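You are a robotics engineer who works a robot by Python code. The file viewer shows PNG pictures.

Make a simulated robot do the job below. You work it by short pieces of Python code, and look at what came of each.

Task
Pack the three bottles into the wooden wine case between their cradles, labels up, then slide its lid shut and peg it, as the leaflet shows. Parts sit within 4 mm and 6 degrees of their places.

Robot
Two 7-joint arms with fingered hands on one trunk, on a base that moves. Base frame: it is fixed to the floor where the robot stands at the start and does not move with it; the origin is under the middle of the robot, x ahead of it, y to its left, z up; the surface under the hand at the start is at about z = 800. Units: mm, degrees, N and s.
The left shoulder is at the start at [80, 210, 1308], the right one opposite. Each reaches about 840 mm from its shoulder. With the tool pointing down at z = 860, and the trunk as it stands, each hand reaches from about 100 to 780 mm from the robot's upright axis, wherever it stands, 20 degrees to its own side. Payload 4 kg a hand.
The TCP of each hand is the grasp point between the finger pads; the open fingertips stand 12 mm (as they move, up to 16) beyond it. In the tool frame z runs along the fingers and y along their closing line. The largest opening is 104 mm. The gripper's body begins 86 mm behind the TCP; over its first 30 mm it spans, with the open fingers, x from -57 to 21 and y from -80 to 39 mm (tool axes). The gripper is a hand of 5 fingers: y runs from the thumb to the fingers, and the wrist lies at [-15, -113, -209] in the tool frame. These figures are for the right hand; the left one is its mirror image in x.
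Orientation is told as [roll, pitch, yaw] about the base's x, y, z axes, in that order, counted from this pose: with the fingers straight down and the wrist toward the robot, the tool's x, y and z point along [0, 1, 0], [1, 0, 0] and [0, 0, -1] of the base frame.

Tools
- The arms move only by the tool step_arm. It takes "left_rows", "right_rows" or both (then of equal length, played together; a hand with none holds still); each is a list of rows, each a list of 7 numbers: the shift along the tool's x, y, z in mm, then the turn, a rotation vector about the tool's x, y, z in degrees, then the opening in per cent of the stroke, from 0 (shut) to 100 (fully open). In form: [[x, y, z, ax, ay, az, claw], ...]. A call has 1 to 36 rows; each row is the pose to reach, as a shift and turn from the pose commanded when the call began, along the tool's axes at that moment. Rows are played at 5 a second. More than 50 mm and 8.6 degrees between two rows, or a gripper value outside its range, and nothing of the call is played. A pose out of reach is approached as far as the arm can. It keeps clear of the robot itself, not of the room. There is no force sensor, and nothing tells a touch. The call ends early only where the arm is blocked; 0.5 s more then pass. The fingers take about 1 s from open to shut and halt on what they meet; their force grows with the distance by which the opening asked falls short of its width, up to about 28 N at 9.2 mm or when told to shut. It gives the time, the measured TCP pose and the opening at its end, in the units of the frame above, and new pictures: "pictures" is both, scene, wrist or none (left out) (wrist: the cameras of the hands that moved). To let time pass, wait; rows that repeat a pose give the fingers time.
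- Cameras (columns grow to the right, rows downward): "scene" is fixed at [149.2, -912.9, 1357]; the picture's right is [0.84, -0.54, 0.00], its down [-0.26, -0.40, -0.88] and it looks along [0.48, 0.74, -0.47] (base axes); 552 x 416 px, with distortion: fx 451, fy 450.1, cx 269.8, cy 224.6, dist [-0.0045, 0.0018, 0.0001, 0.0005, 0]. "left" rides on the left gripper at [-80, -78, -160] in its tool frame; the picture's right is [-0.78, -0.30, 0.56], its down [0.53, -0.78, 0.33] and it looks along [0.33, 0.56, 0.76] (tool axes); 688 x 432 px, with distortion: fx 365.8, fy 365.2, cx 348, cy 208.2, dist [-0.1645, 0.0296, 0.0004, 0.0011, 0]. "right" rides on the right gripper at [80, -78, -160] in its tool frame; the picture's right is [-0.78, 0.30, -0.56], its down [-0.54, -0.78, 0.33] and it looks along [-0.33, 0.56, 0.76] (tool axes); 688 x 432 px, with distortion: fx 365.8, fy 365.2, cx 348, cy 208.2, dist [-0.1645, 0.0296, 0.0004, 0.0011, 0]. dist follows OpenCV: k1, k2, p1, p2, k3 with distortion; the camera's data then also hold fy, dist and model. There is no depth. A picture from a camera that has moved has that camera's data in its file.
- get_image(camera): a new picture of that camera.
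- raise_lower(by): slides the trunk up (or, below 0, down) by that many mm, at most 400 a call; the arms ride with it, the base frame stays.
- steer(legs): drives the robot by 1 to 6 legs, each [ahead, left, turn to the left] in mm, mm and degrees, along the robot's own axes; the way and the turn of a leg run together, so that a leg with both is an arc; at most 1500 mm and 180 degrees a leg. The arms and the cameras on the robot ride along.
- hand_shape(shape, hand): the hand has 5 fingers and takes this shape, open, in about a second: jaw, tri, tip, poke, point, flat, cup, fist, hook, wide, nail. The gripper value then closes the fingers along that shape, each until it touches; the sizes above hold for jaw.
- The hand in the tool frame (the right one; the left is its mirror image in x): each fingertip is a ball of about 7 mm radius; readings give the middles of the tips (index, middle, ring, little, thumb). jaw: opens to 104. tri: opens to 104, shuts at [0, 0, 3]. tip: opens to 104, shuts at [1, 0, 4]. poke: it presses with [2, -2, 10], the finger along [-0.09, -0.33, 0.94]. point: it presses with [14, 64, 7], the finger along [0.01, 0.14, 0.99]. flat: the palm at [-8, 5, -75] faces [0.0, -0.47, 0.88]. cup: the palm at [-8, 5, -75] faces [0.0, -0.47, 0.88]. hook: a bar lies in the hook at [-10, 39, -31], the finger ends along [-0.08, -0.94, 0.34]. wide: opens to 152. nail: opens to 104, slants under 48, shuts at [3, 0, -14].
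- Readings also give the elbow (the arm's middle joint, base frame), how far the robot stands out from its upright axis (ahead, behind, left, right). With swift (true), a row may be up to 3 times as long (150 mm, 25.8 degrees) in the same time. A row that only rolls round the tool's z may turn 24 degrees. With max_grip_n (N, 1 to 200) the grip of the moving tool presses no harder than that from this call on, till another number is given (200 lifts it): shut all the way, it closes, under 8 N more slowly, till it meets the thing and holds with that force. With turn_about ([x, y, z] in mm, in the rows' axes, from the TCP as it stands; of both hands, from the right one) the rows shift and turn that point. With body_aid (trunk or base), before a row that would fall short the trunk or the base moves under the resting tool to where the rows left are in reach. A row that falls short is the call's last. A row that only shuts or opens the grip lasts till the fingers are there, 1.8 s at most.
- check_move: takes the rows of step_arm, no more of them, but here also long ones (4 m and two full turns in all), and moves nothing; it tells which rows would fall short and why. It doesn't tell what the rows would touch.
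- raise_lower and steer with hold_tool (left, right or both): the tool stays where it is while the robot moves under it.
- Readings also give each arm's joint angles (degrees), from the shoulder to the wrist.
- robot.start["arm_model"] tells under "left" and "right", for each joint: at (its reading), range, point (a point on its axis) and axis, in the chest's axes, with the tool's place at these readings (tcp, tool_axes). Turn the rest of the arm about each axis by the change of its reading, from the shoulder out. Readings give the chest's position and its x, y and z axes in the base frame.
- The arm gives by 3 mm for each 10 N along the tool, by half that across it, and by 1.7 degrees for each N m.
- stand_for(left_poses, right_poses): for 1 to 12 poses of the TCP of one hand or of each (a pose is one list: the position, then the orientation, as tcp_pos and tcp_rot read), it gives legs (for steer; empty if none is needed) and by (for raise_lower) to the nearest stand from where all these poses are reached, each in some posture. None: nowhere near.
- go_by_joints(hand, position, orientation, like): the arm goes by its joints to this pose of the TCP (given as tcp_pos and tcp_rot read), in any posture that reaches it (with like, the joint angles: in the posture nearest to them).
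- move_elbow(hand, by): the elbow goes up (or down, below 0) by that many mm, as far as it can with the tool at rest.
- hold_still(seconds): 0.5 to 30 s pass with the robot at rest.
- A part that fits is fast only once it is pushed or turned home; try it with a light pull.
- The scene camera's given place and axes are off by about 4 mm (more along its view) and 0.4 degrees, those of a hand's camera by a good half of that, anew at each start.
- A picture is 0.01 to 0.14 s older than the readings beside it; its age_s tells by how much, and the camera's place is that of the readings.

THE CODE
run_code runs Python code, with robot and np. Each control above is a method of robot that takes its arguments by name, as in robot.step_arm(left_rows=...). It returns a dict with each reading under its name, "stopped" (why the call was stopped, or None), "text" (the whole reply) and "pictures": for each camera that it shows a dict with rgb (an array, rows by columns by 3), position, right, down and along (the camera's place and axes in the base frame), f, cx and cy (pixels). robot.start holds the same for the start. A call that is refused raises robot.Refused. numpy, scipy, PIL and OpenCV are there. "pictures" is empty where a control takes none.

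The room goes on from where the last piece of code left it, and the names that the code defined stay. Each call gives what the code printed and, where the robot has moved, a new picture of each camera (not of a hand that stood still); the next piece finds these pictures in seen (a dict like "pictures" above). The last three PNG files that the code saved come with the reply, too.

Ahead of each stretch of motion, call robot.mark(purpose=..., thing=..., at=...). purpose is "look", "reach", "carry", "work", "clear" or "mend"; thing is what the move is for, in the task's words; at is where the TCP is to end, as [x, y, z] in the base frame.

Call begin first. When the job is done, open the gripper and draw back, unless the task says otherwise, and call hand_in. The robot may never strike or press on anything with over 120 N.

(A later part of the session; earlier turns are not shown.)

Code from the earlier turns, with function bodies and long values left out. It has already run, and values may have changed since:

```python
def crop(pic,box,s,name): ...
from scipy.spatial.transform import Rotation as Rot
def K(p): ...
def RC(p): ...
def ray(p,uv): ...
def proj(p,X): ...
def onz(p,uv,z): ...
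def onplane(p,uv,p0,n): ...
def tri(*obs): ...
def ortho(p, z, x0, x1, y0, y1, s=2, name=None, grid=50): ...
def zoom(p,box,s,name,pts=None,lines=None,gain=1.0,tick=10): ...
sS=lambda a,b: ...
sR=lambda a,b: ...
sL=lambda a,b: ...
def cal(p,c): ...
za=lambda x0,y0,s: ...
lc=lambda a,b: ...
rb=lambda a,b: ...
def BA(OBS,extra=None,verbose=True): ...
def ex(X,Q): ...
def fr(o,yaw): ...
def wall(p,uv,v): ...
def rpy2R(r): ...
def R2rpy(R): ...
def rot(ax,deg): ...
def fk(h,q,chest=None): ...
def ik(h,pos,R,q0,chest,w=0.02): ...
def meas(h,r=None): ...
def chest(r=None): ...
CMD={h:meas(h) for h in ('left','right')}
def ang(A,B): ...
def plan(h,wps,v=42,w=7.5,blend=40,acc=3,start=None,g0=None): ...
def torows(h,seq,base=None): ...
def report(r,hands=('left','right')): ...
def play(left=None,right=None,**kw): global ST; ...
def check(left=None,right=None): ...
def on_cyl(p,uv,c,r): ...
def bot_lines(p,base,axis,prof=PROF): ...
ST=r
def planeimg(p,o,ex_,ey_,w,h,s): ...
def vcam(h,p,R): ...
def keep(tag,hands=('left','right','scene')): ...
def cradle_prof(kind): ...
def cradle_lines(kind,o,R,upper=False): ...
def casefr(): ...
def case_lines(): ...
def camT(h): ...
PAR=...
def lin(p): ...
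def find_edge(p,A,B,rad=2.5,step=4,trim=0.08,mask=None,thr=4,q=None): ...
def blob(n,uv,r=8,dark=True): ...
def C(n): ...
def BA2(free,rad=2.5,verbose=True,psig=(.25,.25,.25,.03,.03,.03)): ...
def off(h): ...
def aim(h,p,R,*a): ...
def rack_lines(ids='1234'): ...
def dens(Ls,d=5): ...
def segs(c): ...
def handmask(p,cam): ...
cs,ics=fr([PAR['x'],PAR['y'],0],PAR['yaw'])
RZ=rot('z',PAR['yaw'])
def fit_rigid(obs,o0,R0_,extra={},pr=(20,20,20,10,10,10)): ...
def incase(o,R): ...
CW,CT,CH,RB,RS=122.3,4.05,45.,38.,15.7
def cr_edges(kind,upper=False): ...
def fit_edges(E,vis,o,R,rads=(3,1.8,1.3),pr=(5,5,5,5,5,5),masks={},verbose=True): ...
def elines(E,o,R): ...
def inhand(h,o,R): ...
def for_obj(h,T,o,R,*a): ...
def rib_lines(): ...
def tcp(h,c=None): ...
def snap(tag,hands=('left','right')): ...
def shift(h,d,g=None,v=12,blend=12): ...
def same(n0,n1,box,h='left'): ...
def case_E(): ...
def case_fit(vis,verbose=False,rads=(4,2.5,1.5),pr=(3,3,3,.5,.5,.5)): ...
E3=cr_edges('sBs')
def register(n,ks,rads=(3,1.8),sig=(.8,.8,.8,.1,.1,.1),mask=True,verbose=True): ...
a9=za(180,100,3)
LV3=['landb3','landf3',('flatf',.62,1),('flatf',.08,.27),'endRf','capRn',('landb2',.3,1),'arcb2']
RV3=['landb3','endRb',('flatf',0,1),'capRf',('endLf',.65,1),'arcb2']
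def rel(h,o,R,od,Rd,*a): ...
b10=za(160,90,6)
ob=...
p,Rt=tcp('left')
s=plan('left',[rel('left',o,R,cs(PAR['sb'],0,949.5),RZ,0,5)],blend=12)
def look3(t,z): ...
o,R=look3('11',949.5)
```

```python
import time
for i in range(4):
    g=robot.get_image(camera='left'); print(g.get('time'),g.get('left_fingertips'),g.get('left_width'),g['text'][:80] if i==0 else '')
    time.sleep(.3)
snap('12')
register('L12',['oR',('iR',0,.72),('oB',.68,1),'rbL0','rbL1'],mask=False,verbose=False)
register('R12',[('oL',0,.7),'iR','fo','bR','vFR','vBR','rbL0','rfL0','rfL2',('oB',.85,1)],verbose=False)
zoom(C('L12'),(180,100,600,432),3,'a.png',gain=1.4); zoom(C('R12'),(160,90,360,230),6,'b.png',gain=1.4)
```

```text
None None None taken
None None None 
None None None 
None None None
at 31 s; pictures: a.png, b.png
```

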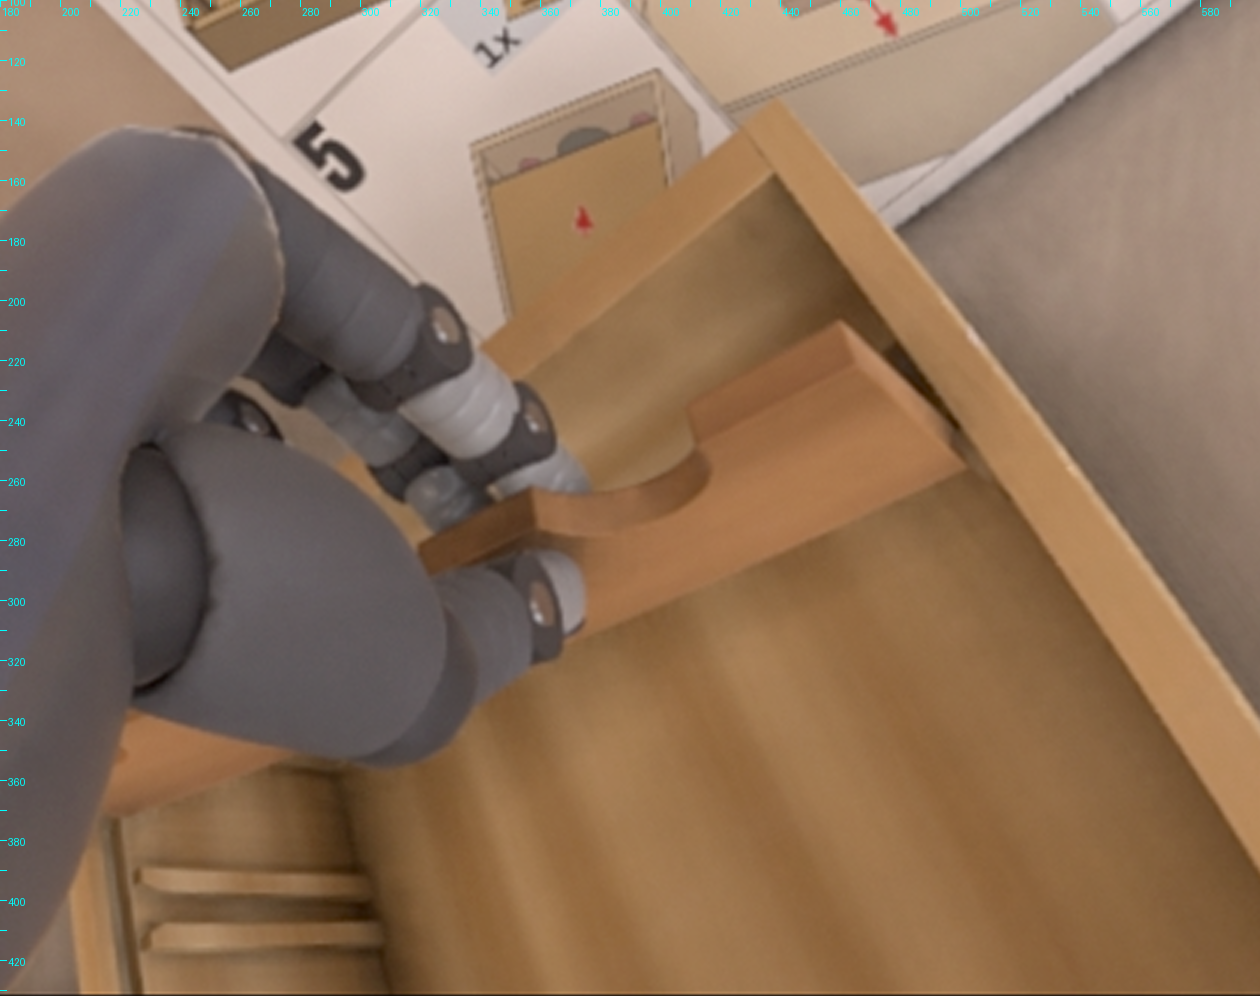

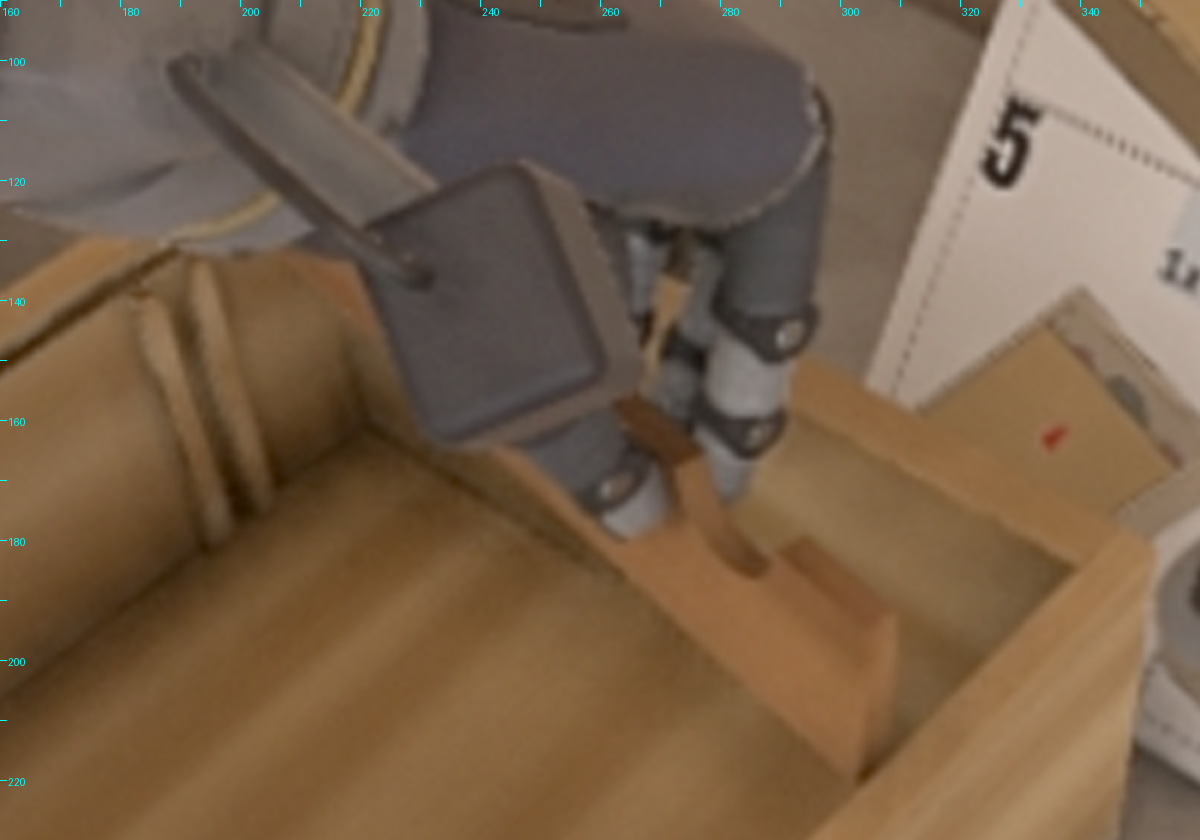

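```python
ob=[('L12',(CT,-CW,0),a9(841,319)),('L12',(CT,-80-RS,0),a9(686,406)),('L12',(-CT,-CW,0),a9(853,362)),('L12',(CT,-80+RS,0),a9(530,487)),('L12',(-CT,-CW,-45),a9(967,466)),('L12',(CT,-RB,0),a9(417,543)),
    ('R12',(-CT,-CW,-45),b10(857,781)),('R12',(CT,-CW,0),b10(897,608)),('R12',(CT,-80-RS,0),b10(808,536)),('R12',(CT,-80+RS,0),b10(701,449)),('R12',(CT,-RB,0),b10(638,395))]
o,R=fit_rigid(ob,o,R); print(incase(o,R))
o,R=fit_edges(E3,{'L12':['landb3',('flatf',.62,1),('flatf',.1,.25),'endRf','endRb','capRn',('landb2',.1,1),'arcb2'],'R12':['landb3','endRb',('flatf',.5,1),('flatf',.15,.28),'arcb2']},o,R,rads=(2,1.5)); print(incase(o,R))
print([ics(o+R@np.array(c)).round(1).tolist() for c in [(0,CW,-45),(0,-CW,-45)]])
p,Rt=tcp('left'); print('tips in cradle frame',[(R.T@(p+Rt@np.array(t)-o)).round(1).tolist() for t in ST['left_fingertips']])
zoom(C('L12'),(180,100,600,432),3,'a.png',lines=elines(E3,o,R),gain=1.4); zoom(C('R12'),(160,90,360,230),6,'b.png',lines=elines(E3,o,R),gain=1.4)
```

```text
res [-1.2, 0.1, -0.0, -1.3, 0.5, 0.8, 0.0, -0.5, 0.1, 0.0, 0.2, 0.6, 0.3, 1.0, 0.2, 0.2, -0.1, -0.4, 1.1, 0.2, -1.4, -1.6] {}
([283.78, 0.43, 945.92], [-1.42, 4.33, -10.84])
sd [0.29, 0.12, 0.56, 0.21, 0.2, 0.12] [('L12', 'landb3', 12, -0.5), ('L12', 'flatf', 35, 0.2), ('L12', 'flatf', 5, -0.1), ('L12', 'endRf', 8, 0.1), ('L12', 'endRb', 12, 0.1), ('L12', 'capRn', 3, 0.2), ('L12', 'landb2', 7, 0.4), ('L12', 'arcb2', 4, 0.0), ('L12', 'arcb2', 5, 0.0), ('L12', 'arcb2', 4, -0.3), ('L12', 'arcb2', 1, 0.5), ('R12', 'landb3', 3, 0.3), ('R12', 'endRb', 5, -0.1), ('R12', 'flatf', 19, 0.0), ('R12', 'flatf', 1, -0.5), ('R12', 'arcb2', 2, -0.3), ('R12', 'arcb2', 2, 0.3), ('R12', 'arcb2', 2, -0.0)]
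([283.68, -0.01, 946.79], [-1.31, 3.99, -11.16])
[[304.0, 119.2, 898.3], [256.9, -120.7, 905.5]]
tips in cradle frame [[9.8, -61.8, -14.5], [10.7, -44.8, -12.1], [0.2, -28.5, -8.3], [-2.7, -15.0, 6.0], [-6.9, -54.9, -12.8]]
at 31 s; pictures: a.png, b.png
```

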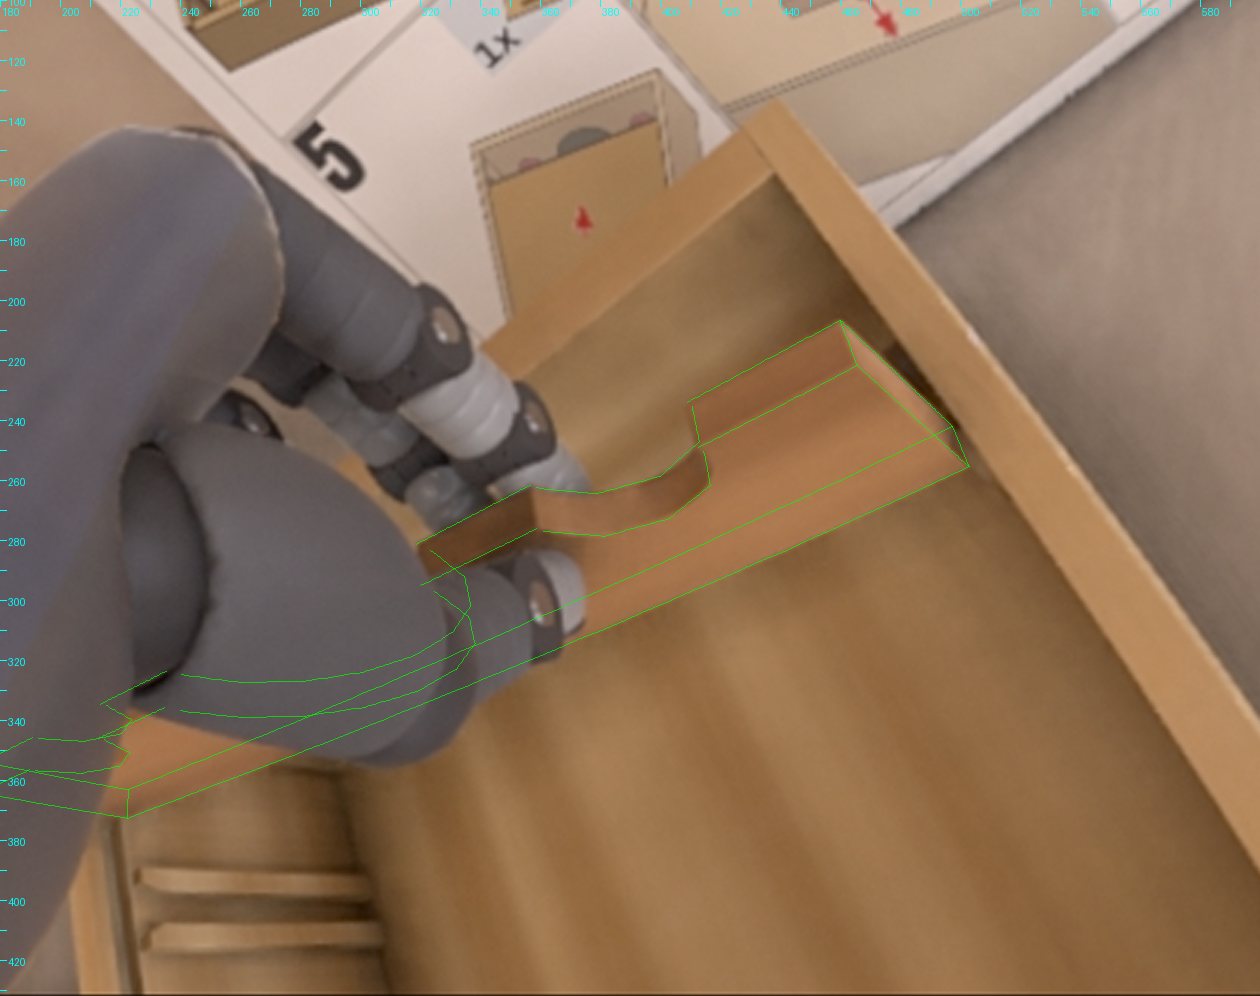

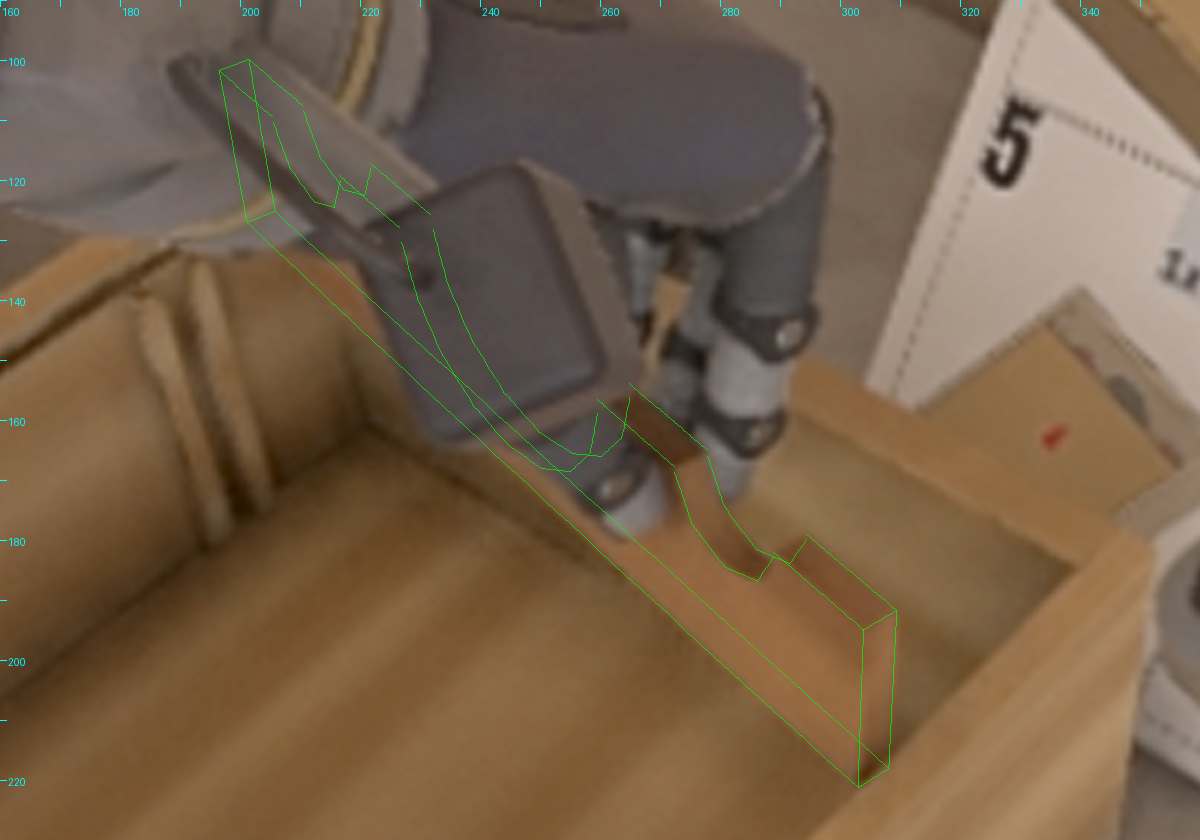

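```python
Rh=Rot.from_rotvec(np.array([-1.31,3.99,-11.16])*.5,degrees=True).as_matrix()
s=plan('left',[(CMD['left'][0]+[0,0,8],CMD['left'][1],0,6),rel('left',o,R,cs(278.5,0,961),RZ@Rh,0,7)],blend=12)
r=play(s,max_grip_n=10); snap('13'); print(ST['left_fingertips'])
zoom(C('L13'),(180,100,600,432),3,'a.png',gain=1.4,lines=elines(E3,cs(278.5,0,961),RZ@Rh)); zoom(C('R13'),(160,90,360,230),6,'b.png',gain=1.4,lines=elines(E3,cs(278.5,0,961),RZ@Rh))
```

```text
t 32.1 stopped None
left [ 804.4 -124.3  953.5] [ 3.7 -6.3  8.7] w 0.0 err [-0.8 -0.9  0.9] [0.3, 0.29, 0.04] q [-31.   55.2 -21.7  39.  -20.5 -69.8  58.6] elb [456.3, 76.1, 1121.2]
[[-7.5, 7.0, 4.9], [10.4, 7.7, 4.3], [28.1, 1.0, 1.4], [42.8, 1.9, -12.0], [0.1, -10.7, 2.8]]
at 32 s; pictures: scene, left, a.png, b.png
```

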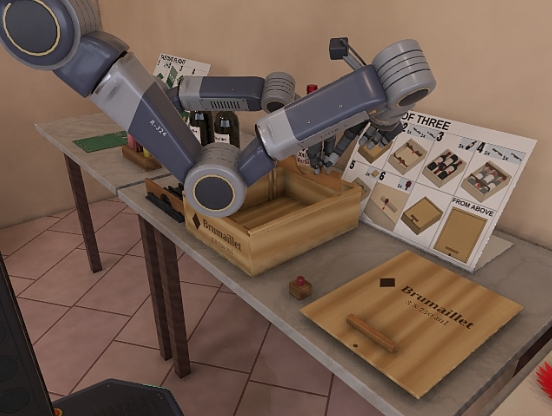

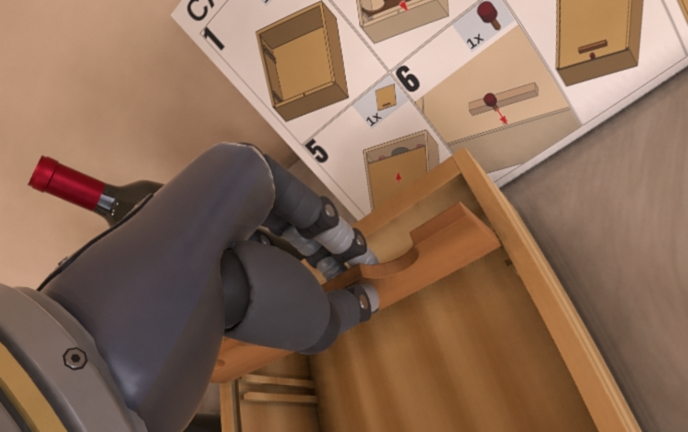

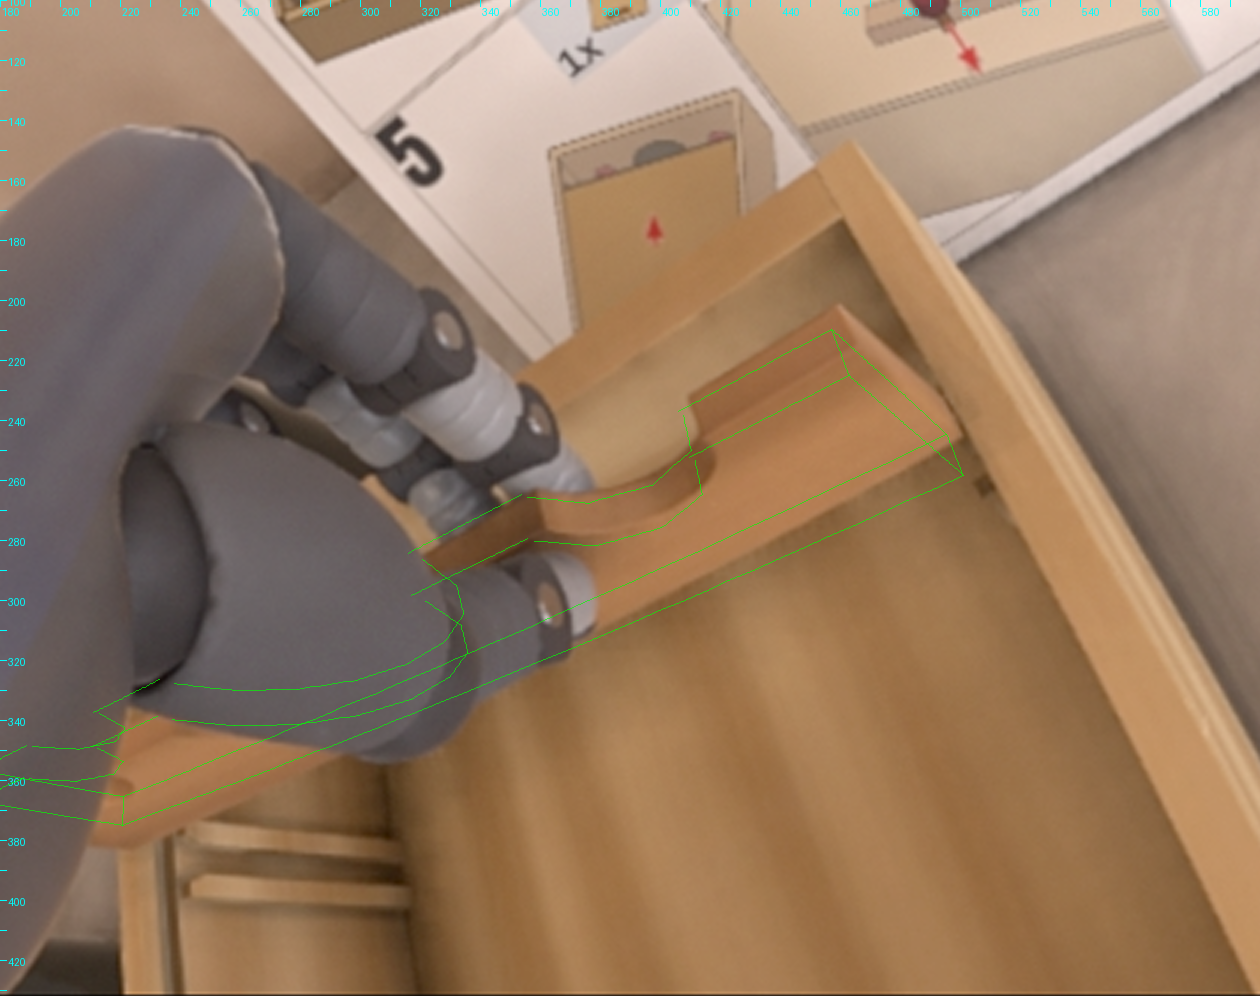

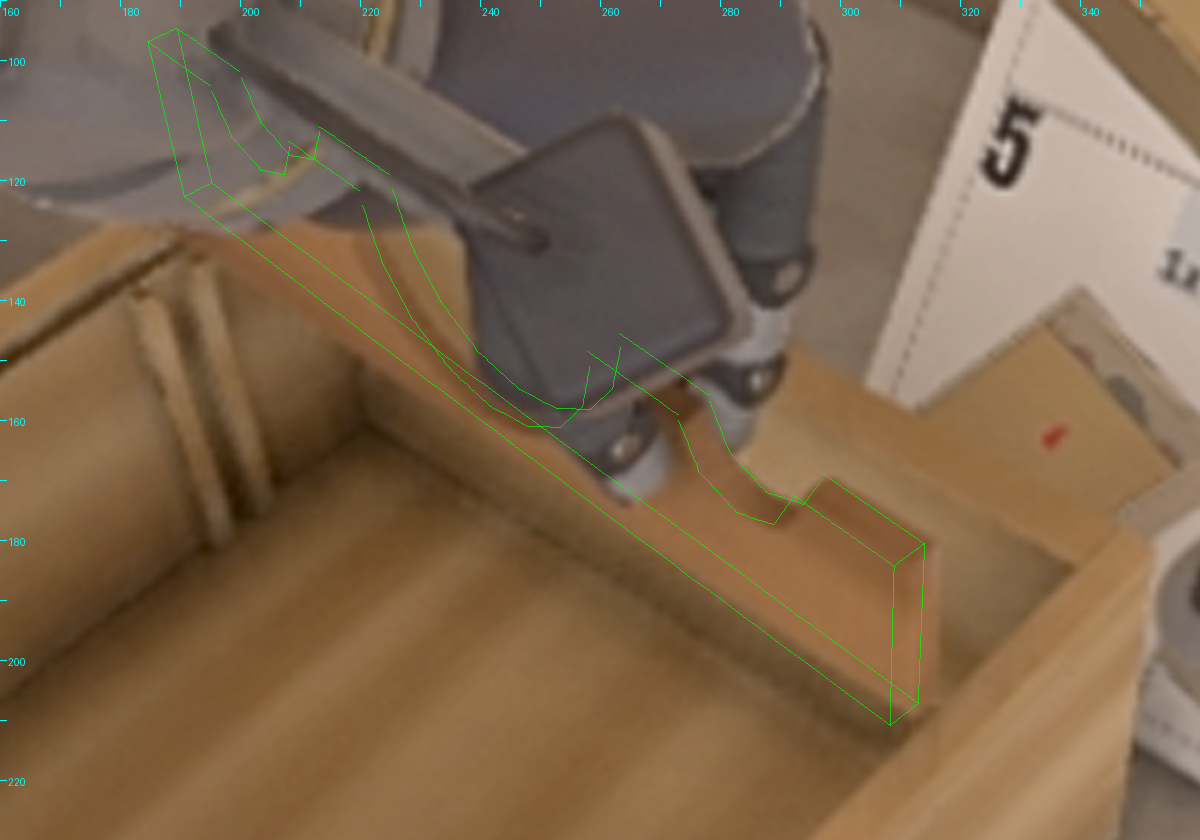

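```python
def reg3(t):
    register('L'+t,['oR',('iR',0,.72),('oB',.68,1),'rbL0','rbL1'],mask=False,verbose=False)
    register('R'+t,[('oL',0,.7),'iR','fo','bR','vFR','vBR','rbL0','rfL0','rfL2',('oB',.85,1)],verbose=False)
def fit3(t,o,R,rads=(2,1.5)):
    o,R=fit_edges(E3,{'L'+t:['landb3',('flatf',.62,1),('flatf',.05,.25),'endRf','endRb','capRn',('landb2',.1,1),'arcb2'],'R'+t:['landb3','endRb',('flatf',.05,1),'arcb2']},o,R,rads=rads); print(incase(o,R))
    print([ics(o+R@np.array(c)).round(1).tolist() for c in [(0,CW,-45),(0,-CW,-45)]])
    zoom(C('L'+t),(180,100,600,432),3,'a.png',lines=elines(E3,o,R),gain=1.4); zoom(C('R'+t),(160,90,360,230),6,'b.png',lines=elines(E3,o,R),gain=1.4); return o,R
reg3('13')
ob=[('L13',(CT,-CW,0),a9(839,304)),('L13',(CT,-80-RS,0),a9(687,396)),('L13',(CT,-80+RS,0),a9(532,489)),('L13',(-CT,-CW,-45),a9(961,436)),('L13',(CT,-RB,0),a9(420,551)),
    ('R13',(-CT,-CW,-45),b10(910,718)),('R13',(CT,-CW,0),b10(938,543)),('R13',(CT,-80-RS,0),b10(830,477)),('R13',(-CT,CW,-45),b10(168,232))]
o,R=fit_rigid(ob,o+[0,0,14],RZ); print(incase(o,R)); o,R=fit3('13',o,R)
```

```text
res [-1.1, 0.4, 0.1, -0.2, 0.5, -0.6, 0.8, -0.0, 0.6, 0.6, 0.5, -0.2, -0.5, -0.4, -0.3, -0.4, -0.3, -1.9] {}
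([275.1, -0.19, 960.09], [-1.24, -1.95, -2.78])
sd [0.32, 0.15, 0.55, 0.22, 0.2, 0.13] [('L13', 'landb3', 13, 0.1), ('L13', 'flatf', 35, 0.1), ('L13', 'flatf', 8, 0.1), ('L13', 'endRf', 4, 0.5), ('L13', 'endRb', 11, -0.2), ('L13', 'capRn', 3, 0.1), ('L13', 'landb2', 7, 0.1), ('L13', 'arcb2', 4, 0.0), ('L13', 'arcb2', 5, 0.0), ('L13', 'arcb2', 4, -0.5), ('L13', 'arcb2', 2, 1.0), ('R13', 'landb3', 5, -0.2), ('R13', 'endRb', 5, 0.1), ('R13', 'flatf', 34, -0.2), ('R13', 'arcb2', 2, 0.2), ('R13', 'arcb2', 2, -0.2), ('R13', 'arcb2', 2, -0.3), ('R13', 'arcb2', 1, 1.0)]
([273.42, -0.64, 961.88], [-0.61, -1.53, -2.01])
[[278.9, 121.1, 915.7], [270.3, -123.4, 918.1]]
at 32 s; pictures: a.png, b.png
```

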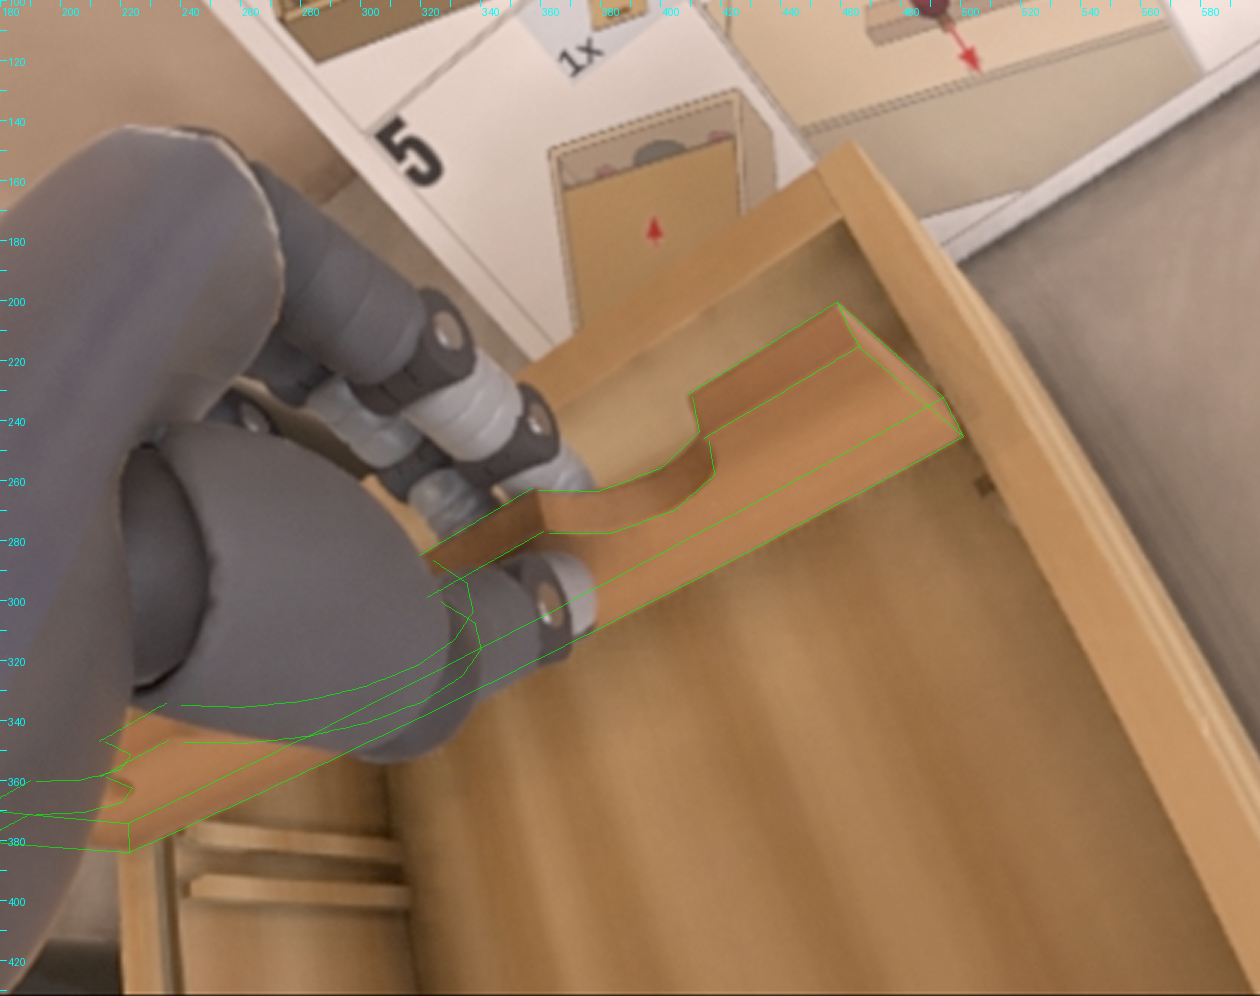

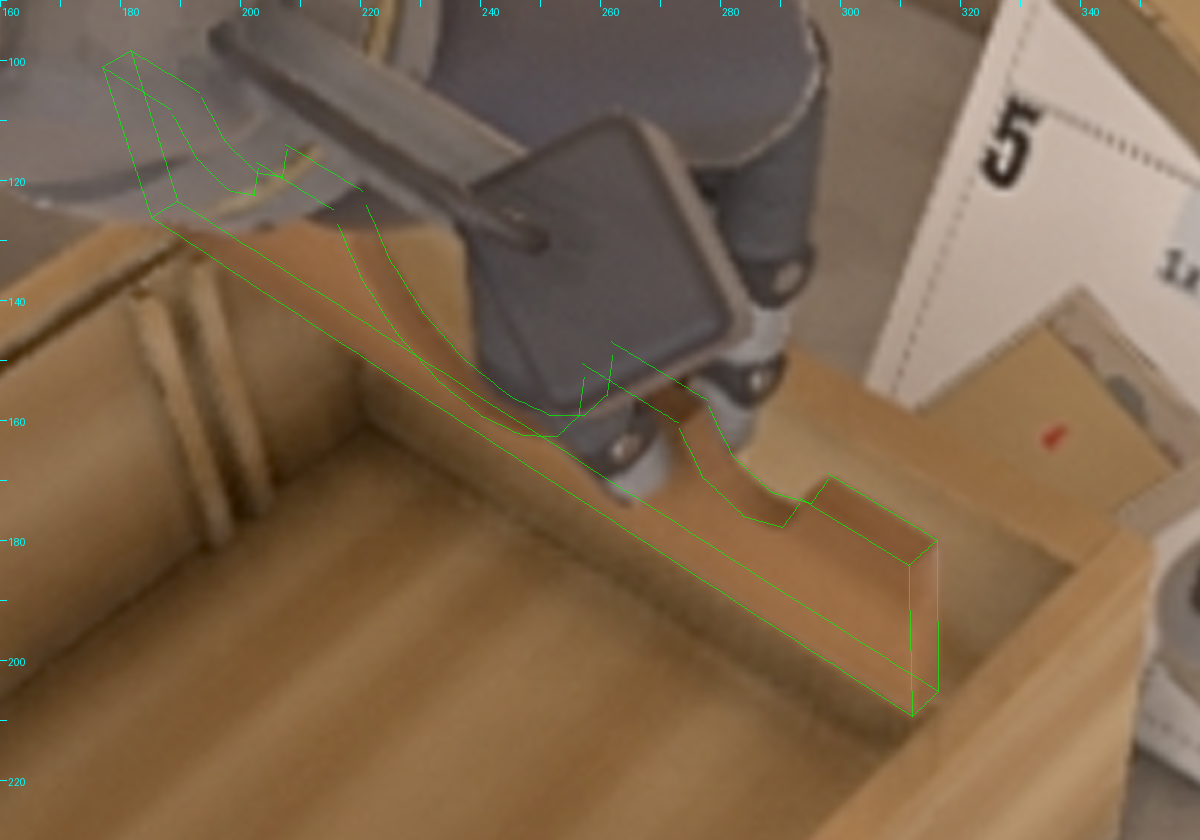

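```python
robot.mark(purpose='carry',thing='lower back cradle',at=cs(PAR['sb'],-54,842).round().tolist())
s=plan('left',[rel('left',o,R,cs(PAR['sb'],0,960),RZ,0,5),rel('left',o,R,cs(PAR['sb'],0,947),RZ,0,6)],blend=10)
r=play(s); snap('14'); print(ST['left_fingertips']); reg3('14'); o,R=fit3('14',cs(PAR['sb'],0,947),RZ,rads=(4,2.5,1.5))
```

```text
t 33.5 stopped None
left [ 804.7 -121.8  937.7] [ 4.3 -5.1 10.4] w 0.0 err [-2.4  0.5  0.7] [0.27, -0.01, -0.22] q [-32.1  57.  -21.4  32.7 -20.7 -68.   61.3] elb [459.1, 66.6, 1130.0]
[[-6.8, 5.9, 5.4], [11.5, 8.3, 4.2], [28.1, 1.0, 1.4], [42.8, 1.9, -12.0], [0.1, -10.7, 2.8]]
sd [0.32, 0.17, 0.58, 0.25, 0.2, 0.14] [('L14', 'landb3', 11, -0.1), ('L14', 'flatf', 34, 0.2), ('L14', 'flatf', 7, -0.0), ('L14', 'endRf', 7, 0.2), ('L14', 'endRb', 9, -0.1), ('L14', 'capRn', 3, -0.2), ('L14', 'landb2', 8, 0.2), ('L14', 'arcb2', 4, 0.2), ('L14', 'arcb2', 5, -0.0), ('L14', 'arcb2', 4, -0.4), ('L14', 'arcb2', 2, 0.6), ('R14', 'landb3', 5, -0.2), ('R14', 'endRb', 3, -0.0), ('R14', 'flatf', 36, -0.3), ('R14', 'arcb2', 2, -0.2), ('R14', 'arcb2', 2, 0.5), ('R14', 'arcb2', 1, -0.1), ('R14', 'arcb2', 1, 1.1)]
([272.12, -0.52, 946.45], [0.7, -0.88, 1.73])
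[[269.1, 122.3, 902.9], [276.5, -122.2, 900.0]]
at 34 s; pictures: scene, left, a.png, b.png
```

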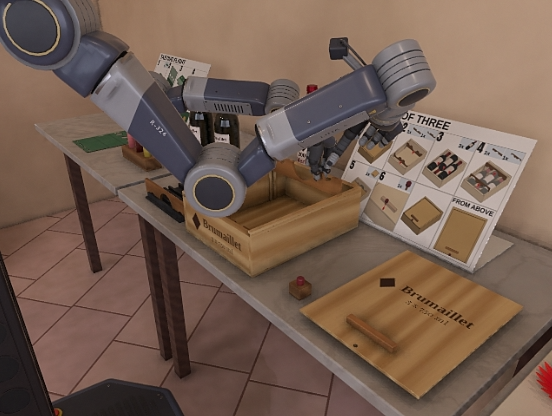

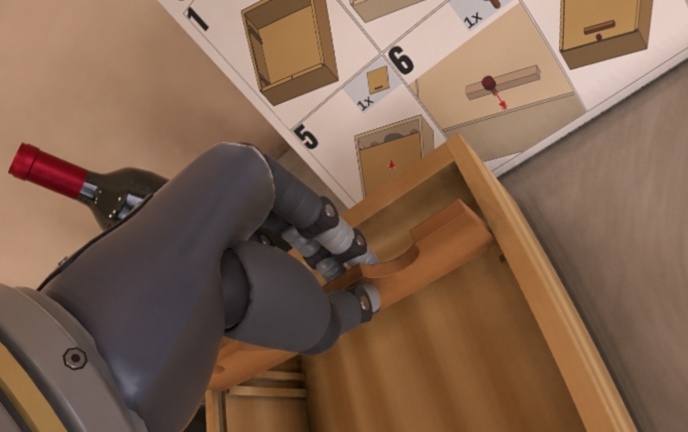

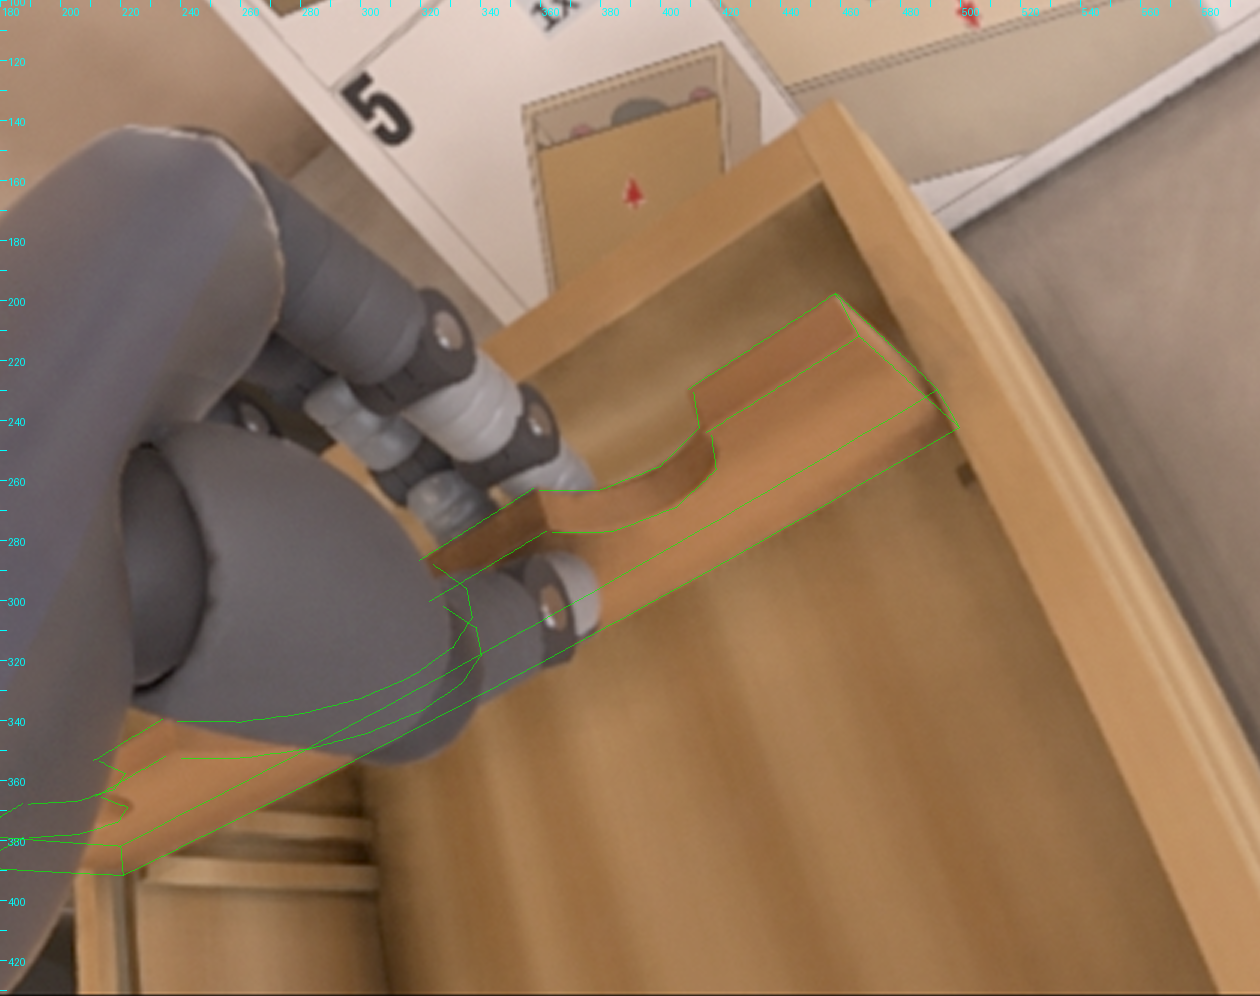

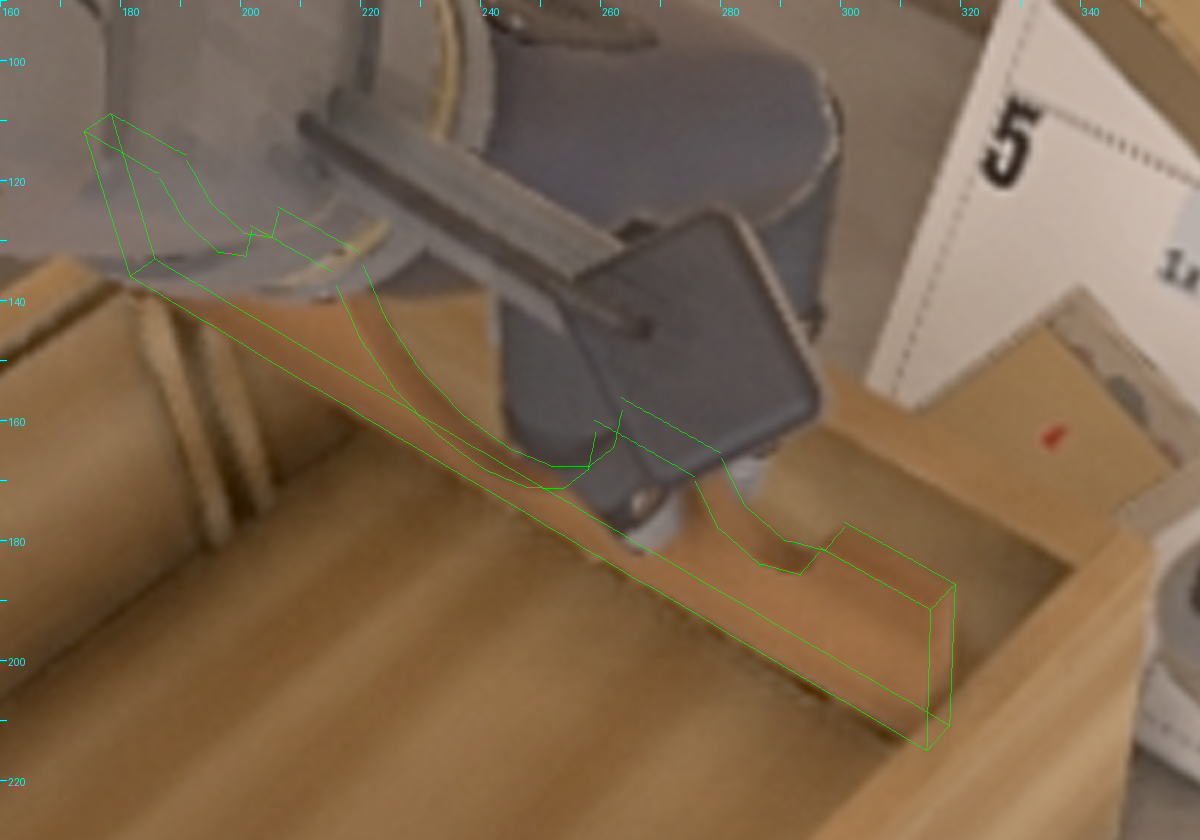

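```python
Rd=RZ@Rot.from_rotvec([0.2,-0.2,0.2],degrees=True).as_matrix()
s=[rel('left',o,R,cs(PAR['sb'],0,z),Rd,0) for z in (947,946,943,940,937)]
r=play(s); snap('15'); print(ST['left_fingertips']); reg3('15'); o,R=fit3('15',cs(PAR['sb'],0,937),RZ,rads=(4,2.5,1.5))
zoom(C('L15'),(190,330,330,432),8,'c.png',gain=1.4)
```

```text
t 34.8 stopped None
left [ 805.5 -120.9  927.7] [ 3.7 -4.4  9.5] w 0.0 err [-1.7  1.1 -0.3] [0.15, -0.04, 0.35] q [-31.6  56.2 -21.   32.6 -19.9 -66.2  60.4] elb [459.3, 72.0, 1127.3]
[[-6.8, 5.9, 5.4], [11.5, 8.3, 4.2], [28.1, 1.0, 1.4], [42.8, 1.9, -12.0], [0.1, -10.7, 2.8]]
sd [0.37, 0.19, 0.68, 0.31, 0.21, 0.16] [('L15', 'landb3', 14, -0.4), ('L15', 'flatf', 24, -0.0), ('L15', 'flatf', 6, 0.0), ('L15', 'endRf', 6, 0.1), ('L15', 'endRb', 8, -0.3), ('L15', 'capRn', 2, -0.9), ('L15', 'landb2', 8, 0.1), ('L15', 'arcb2', 4, 0.3), ('L15', 'arcb2', 5, 0.1), ('L15', 'arcb2', 4, -0.3), ('L15', 'arcb2', 3, 0.8), ('R15', 'landb3', 5, 0.0), ('R15', 'endRb', 4, 0.3), ('R15', 'flatf', 32, -0.2), ('R15', 'arcb2', 2, 0.3), ('R15', 'arcb2', 2, 0.3), ('R15', 'arcb2', 2, -0.1), ('R15', 'arcb2', 1, 1.1)]
([272.19, 0.16, 938.04], [0.47, -0.49, 0.73])
[[271.0, 122.8, 894.0], [274.1, -121.8, 892.0]]
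at 35 s; pictures: scene, left, a.png, b.png, c.png
```

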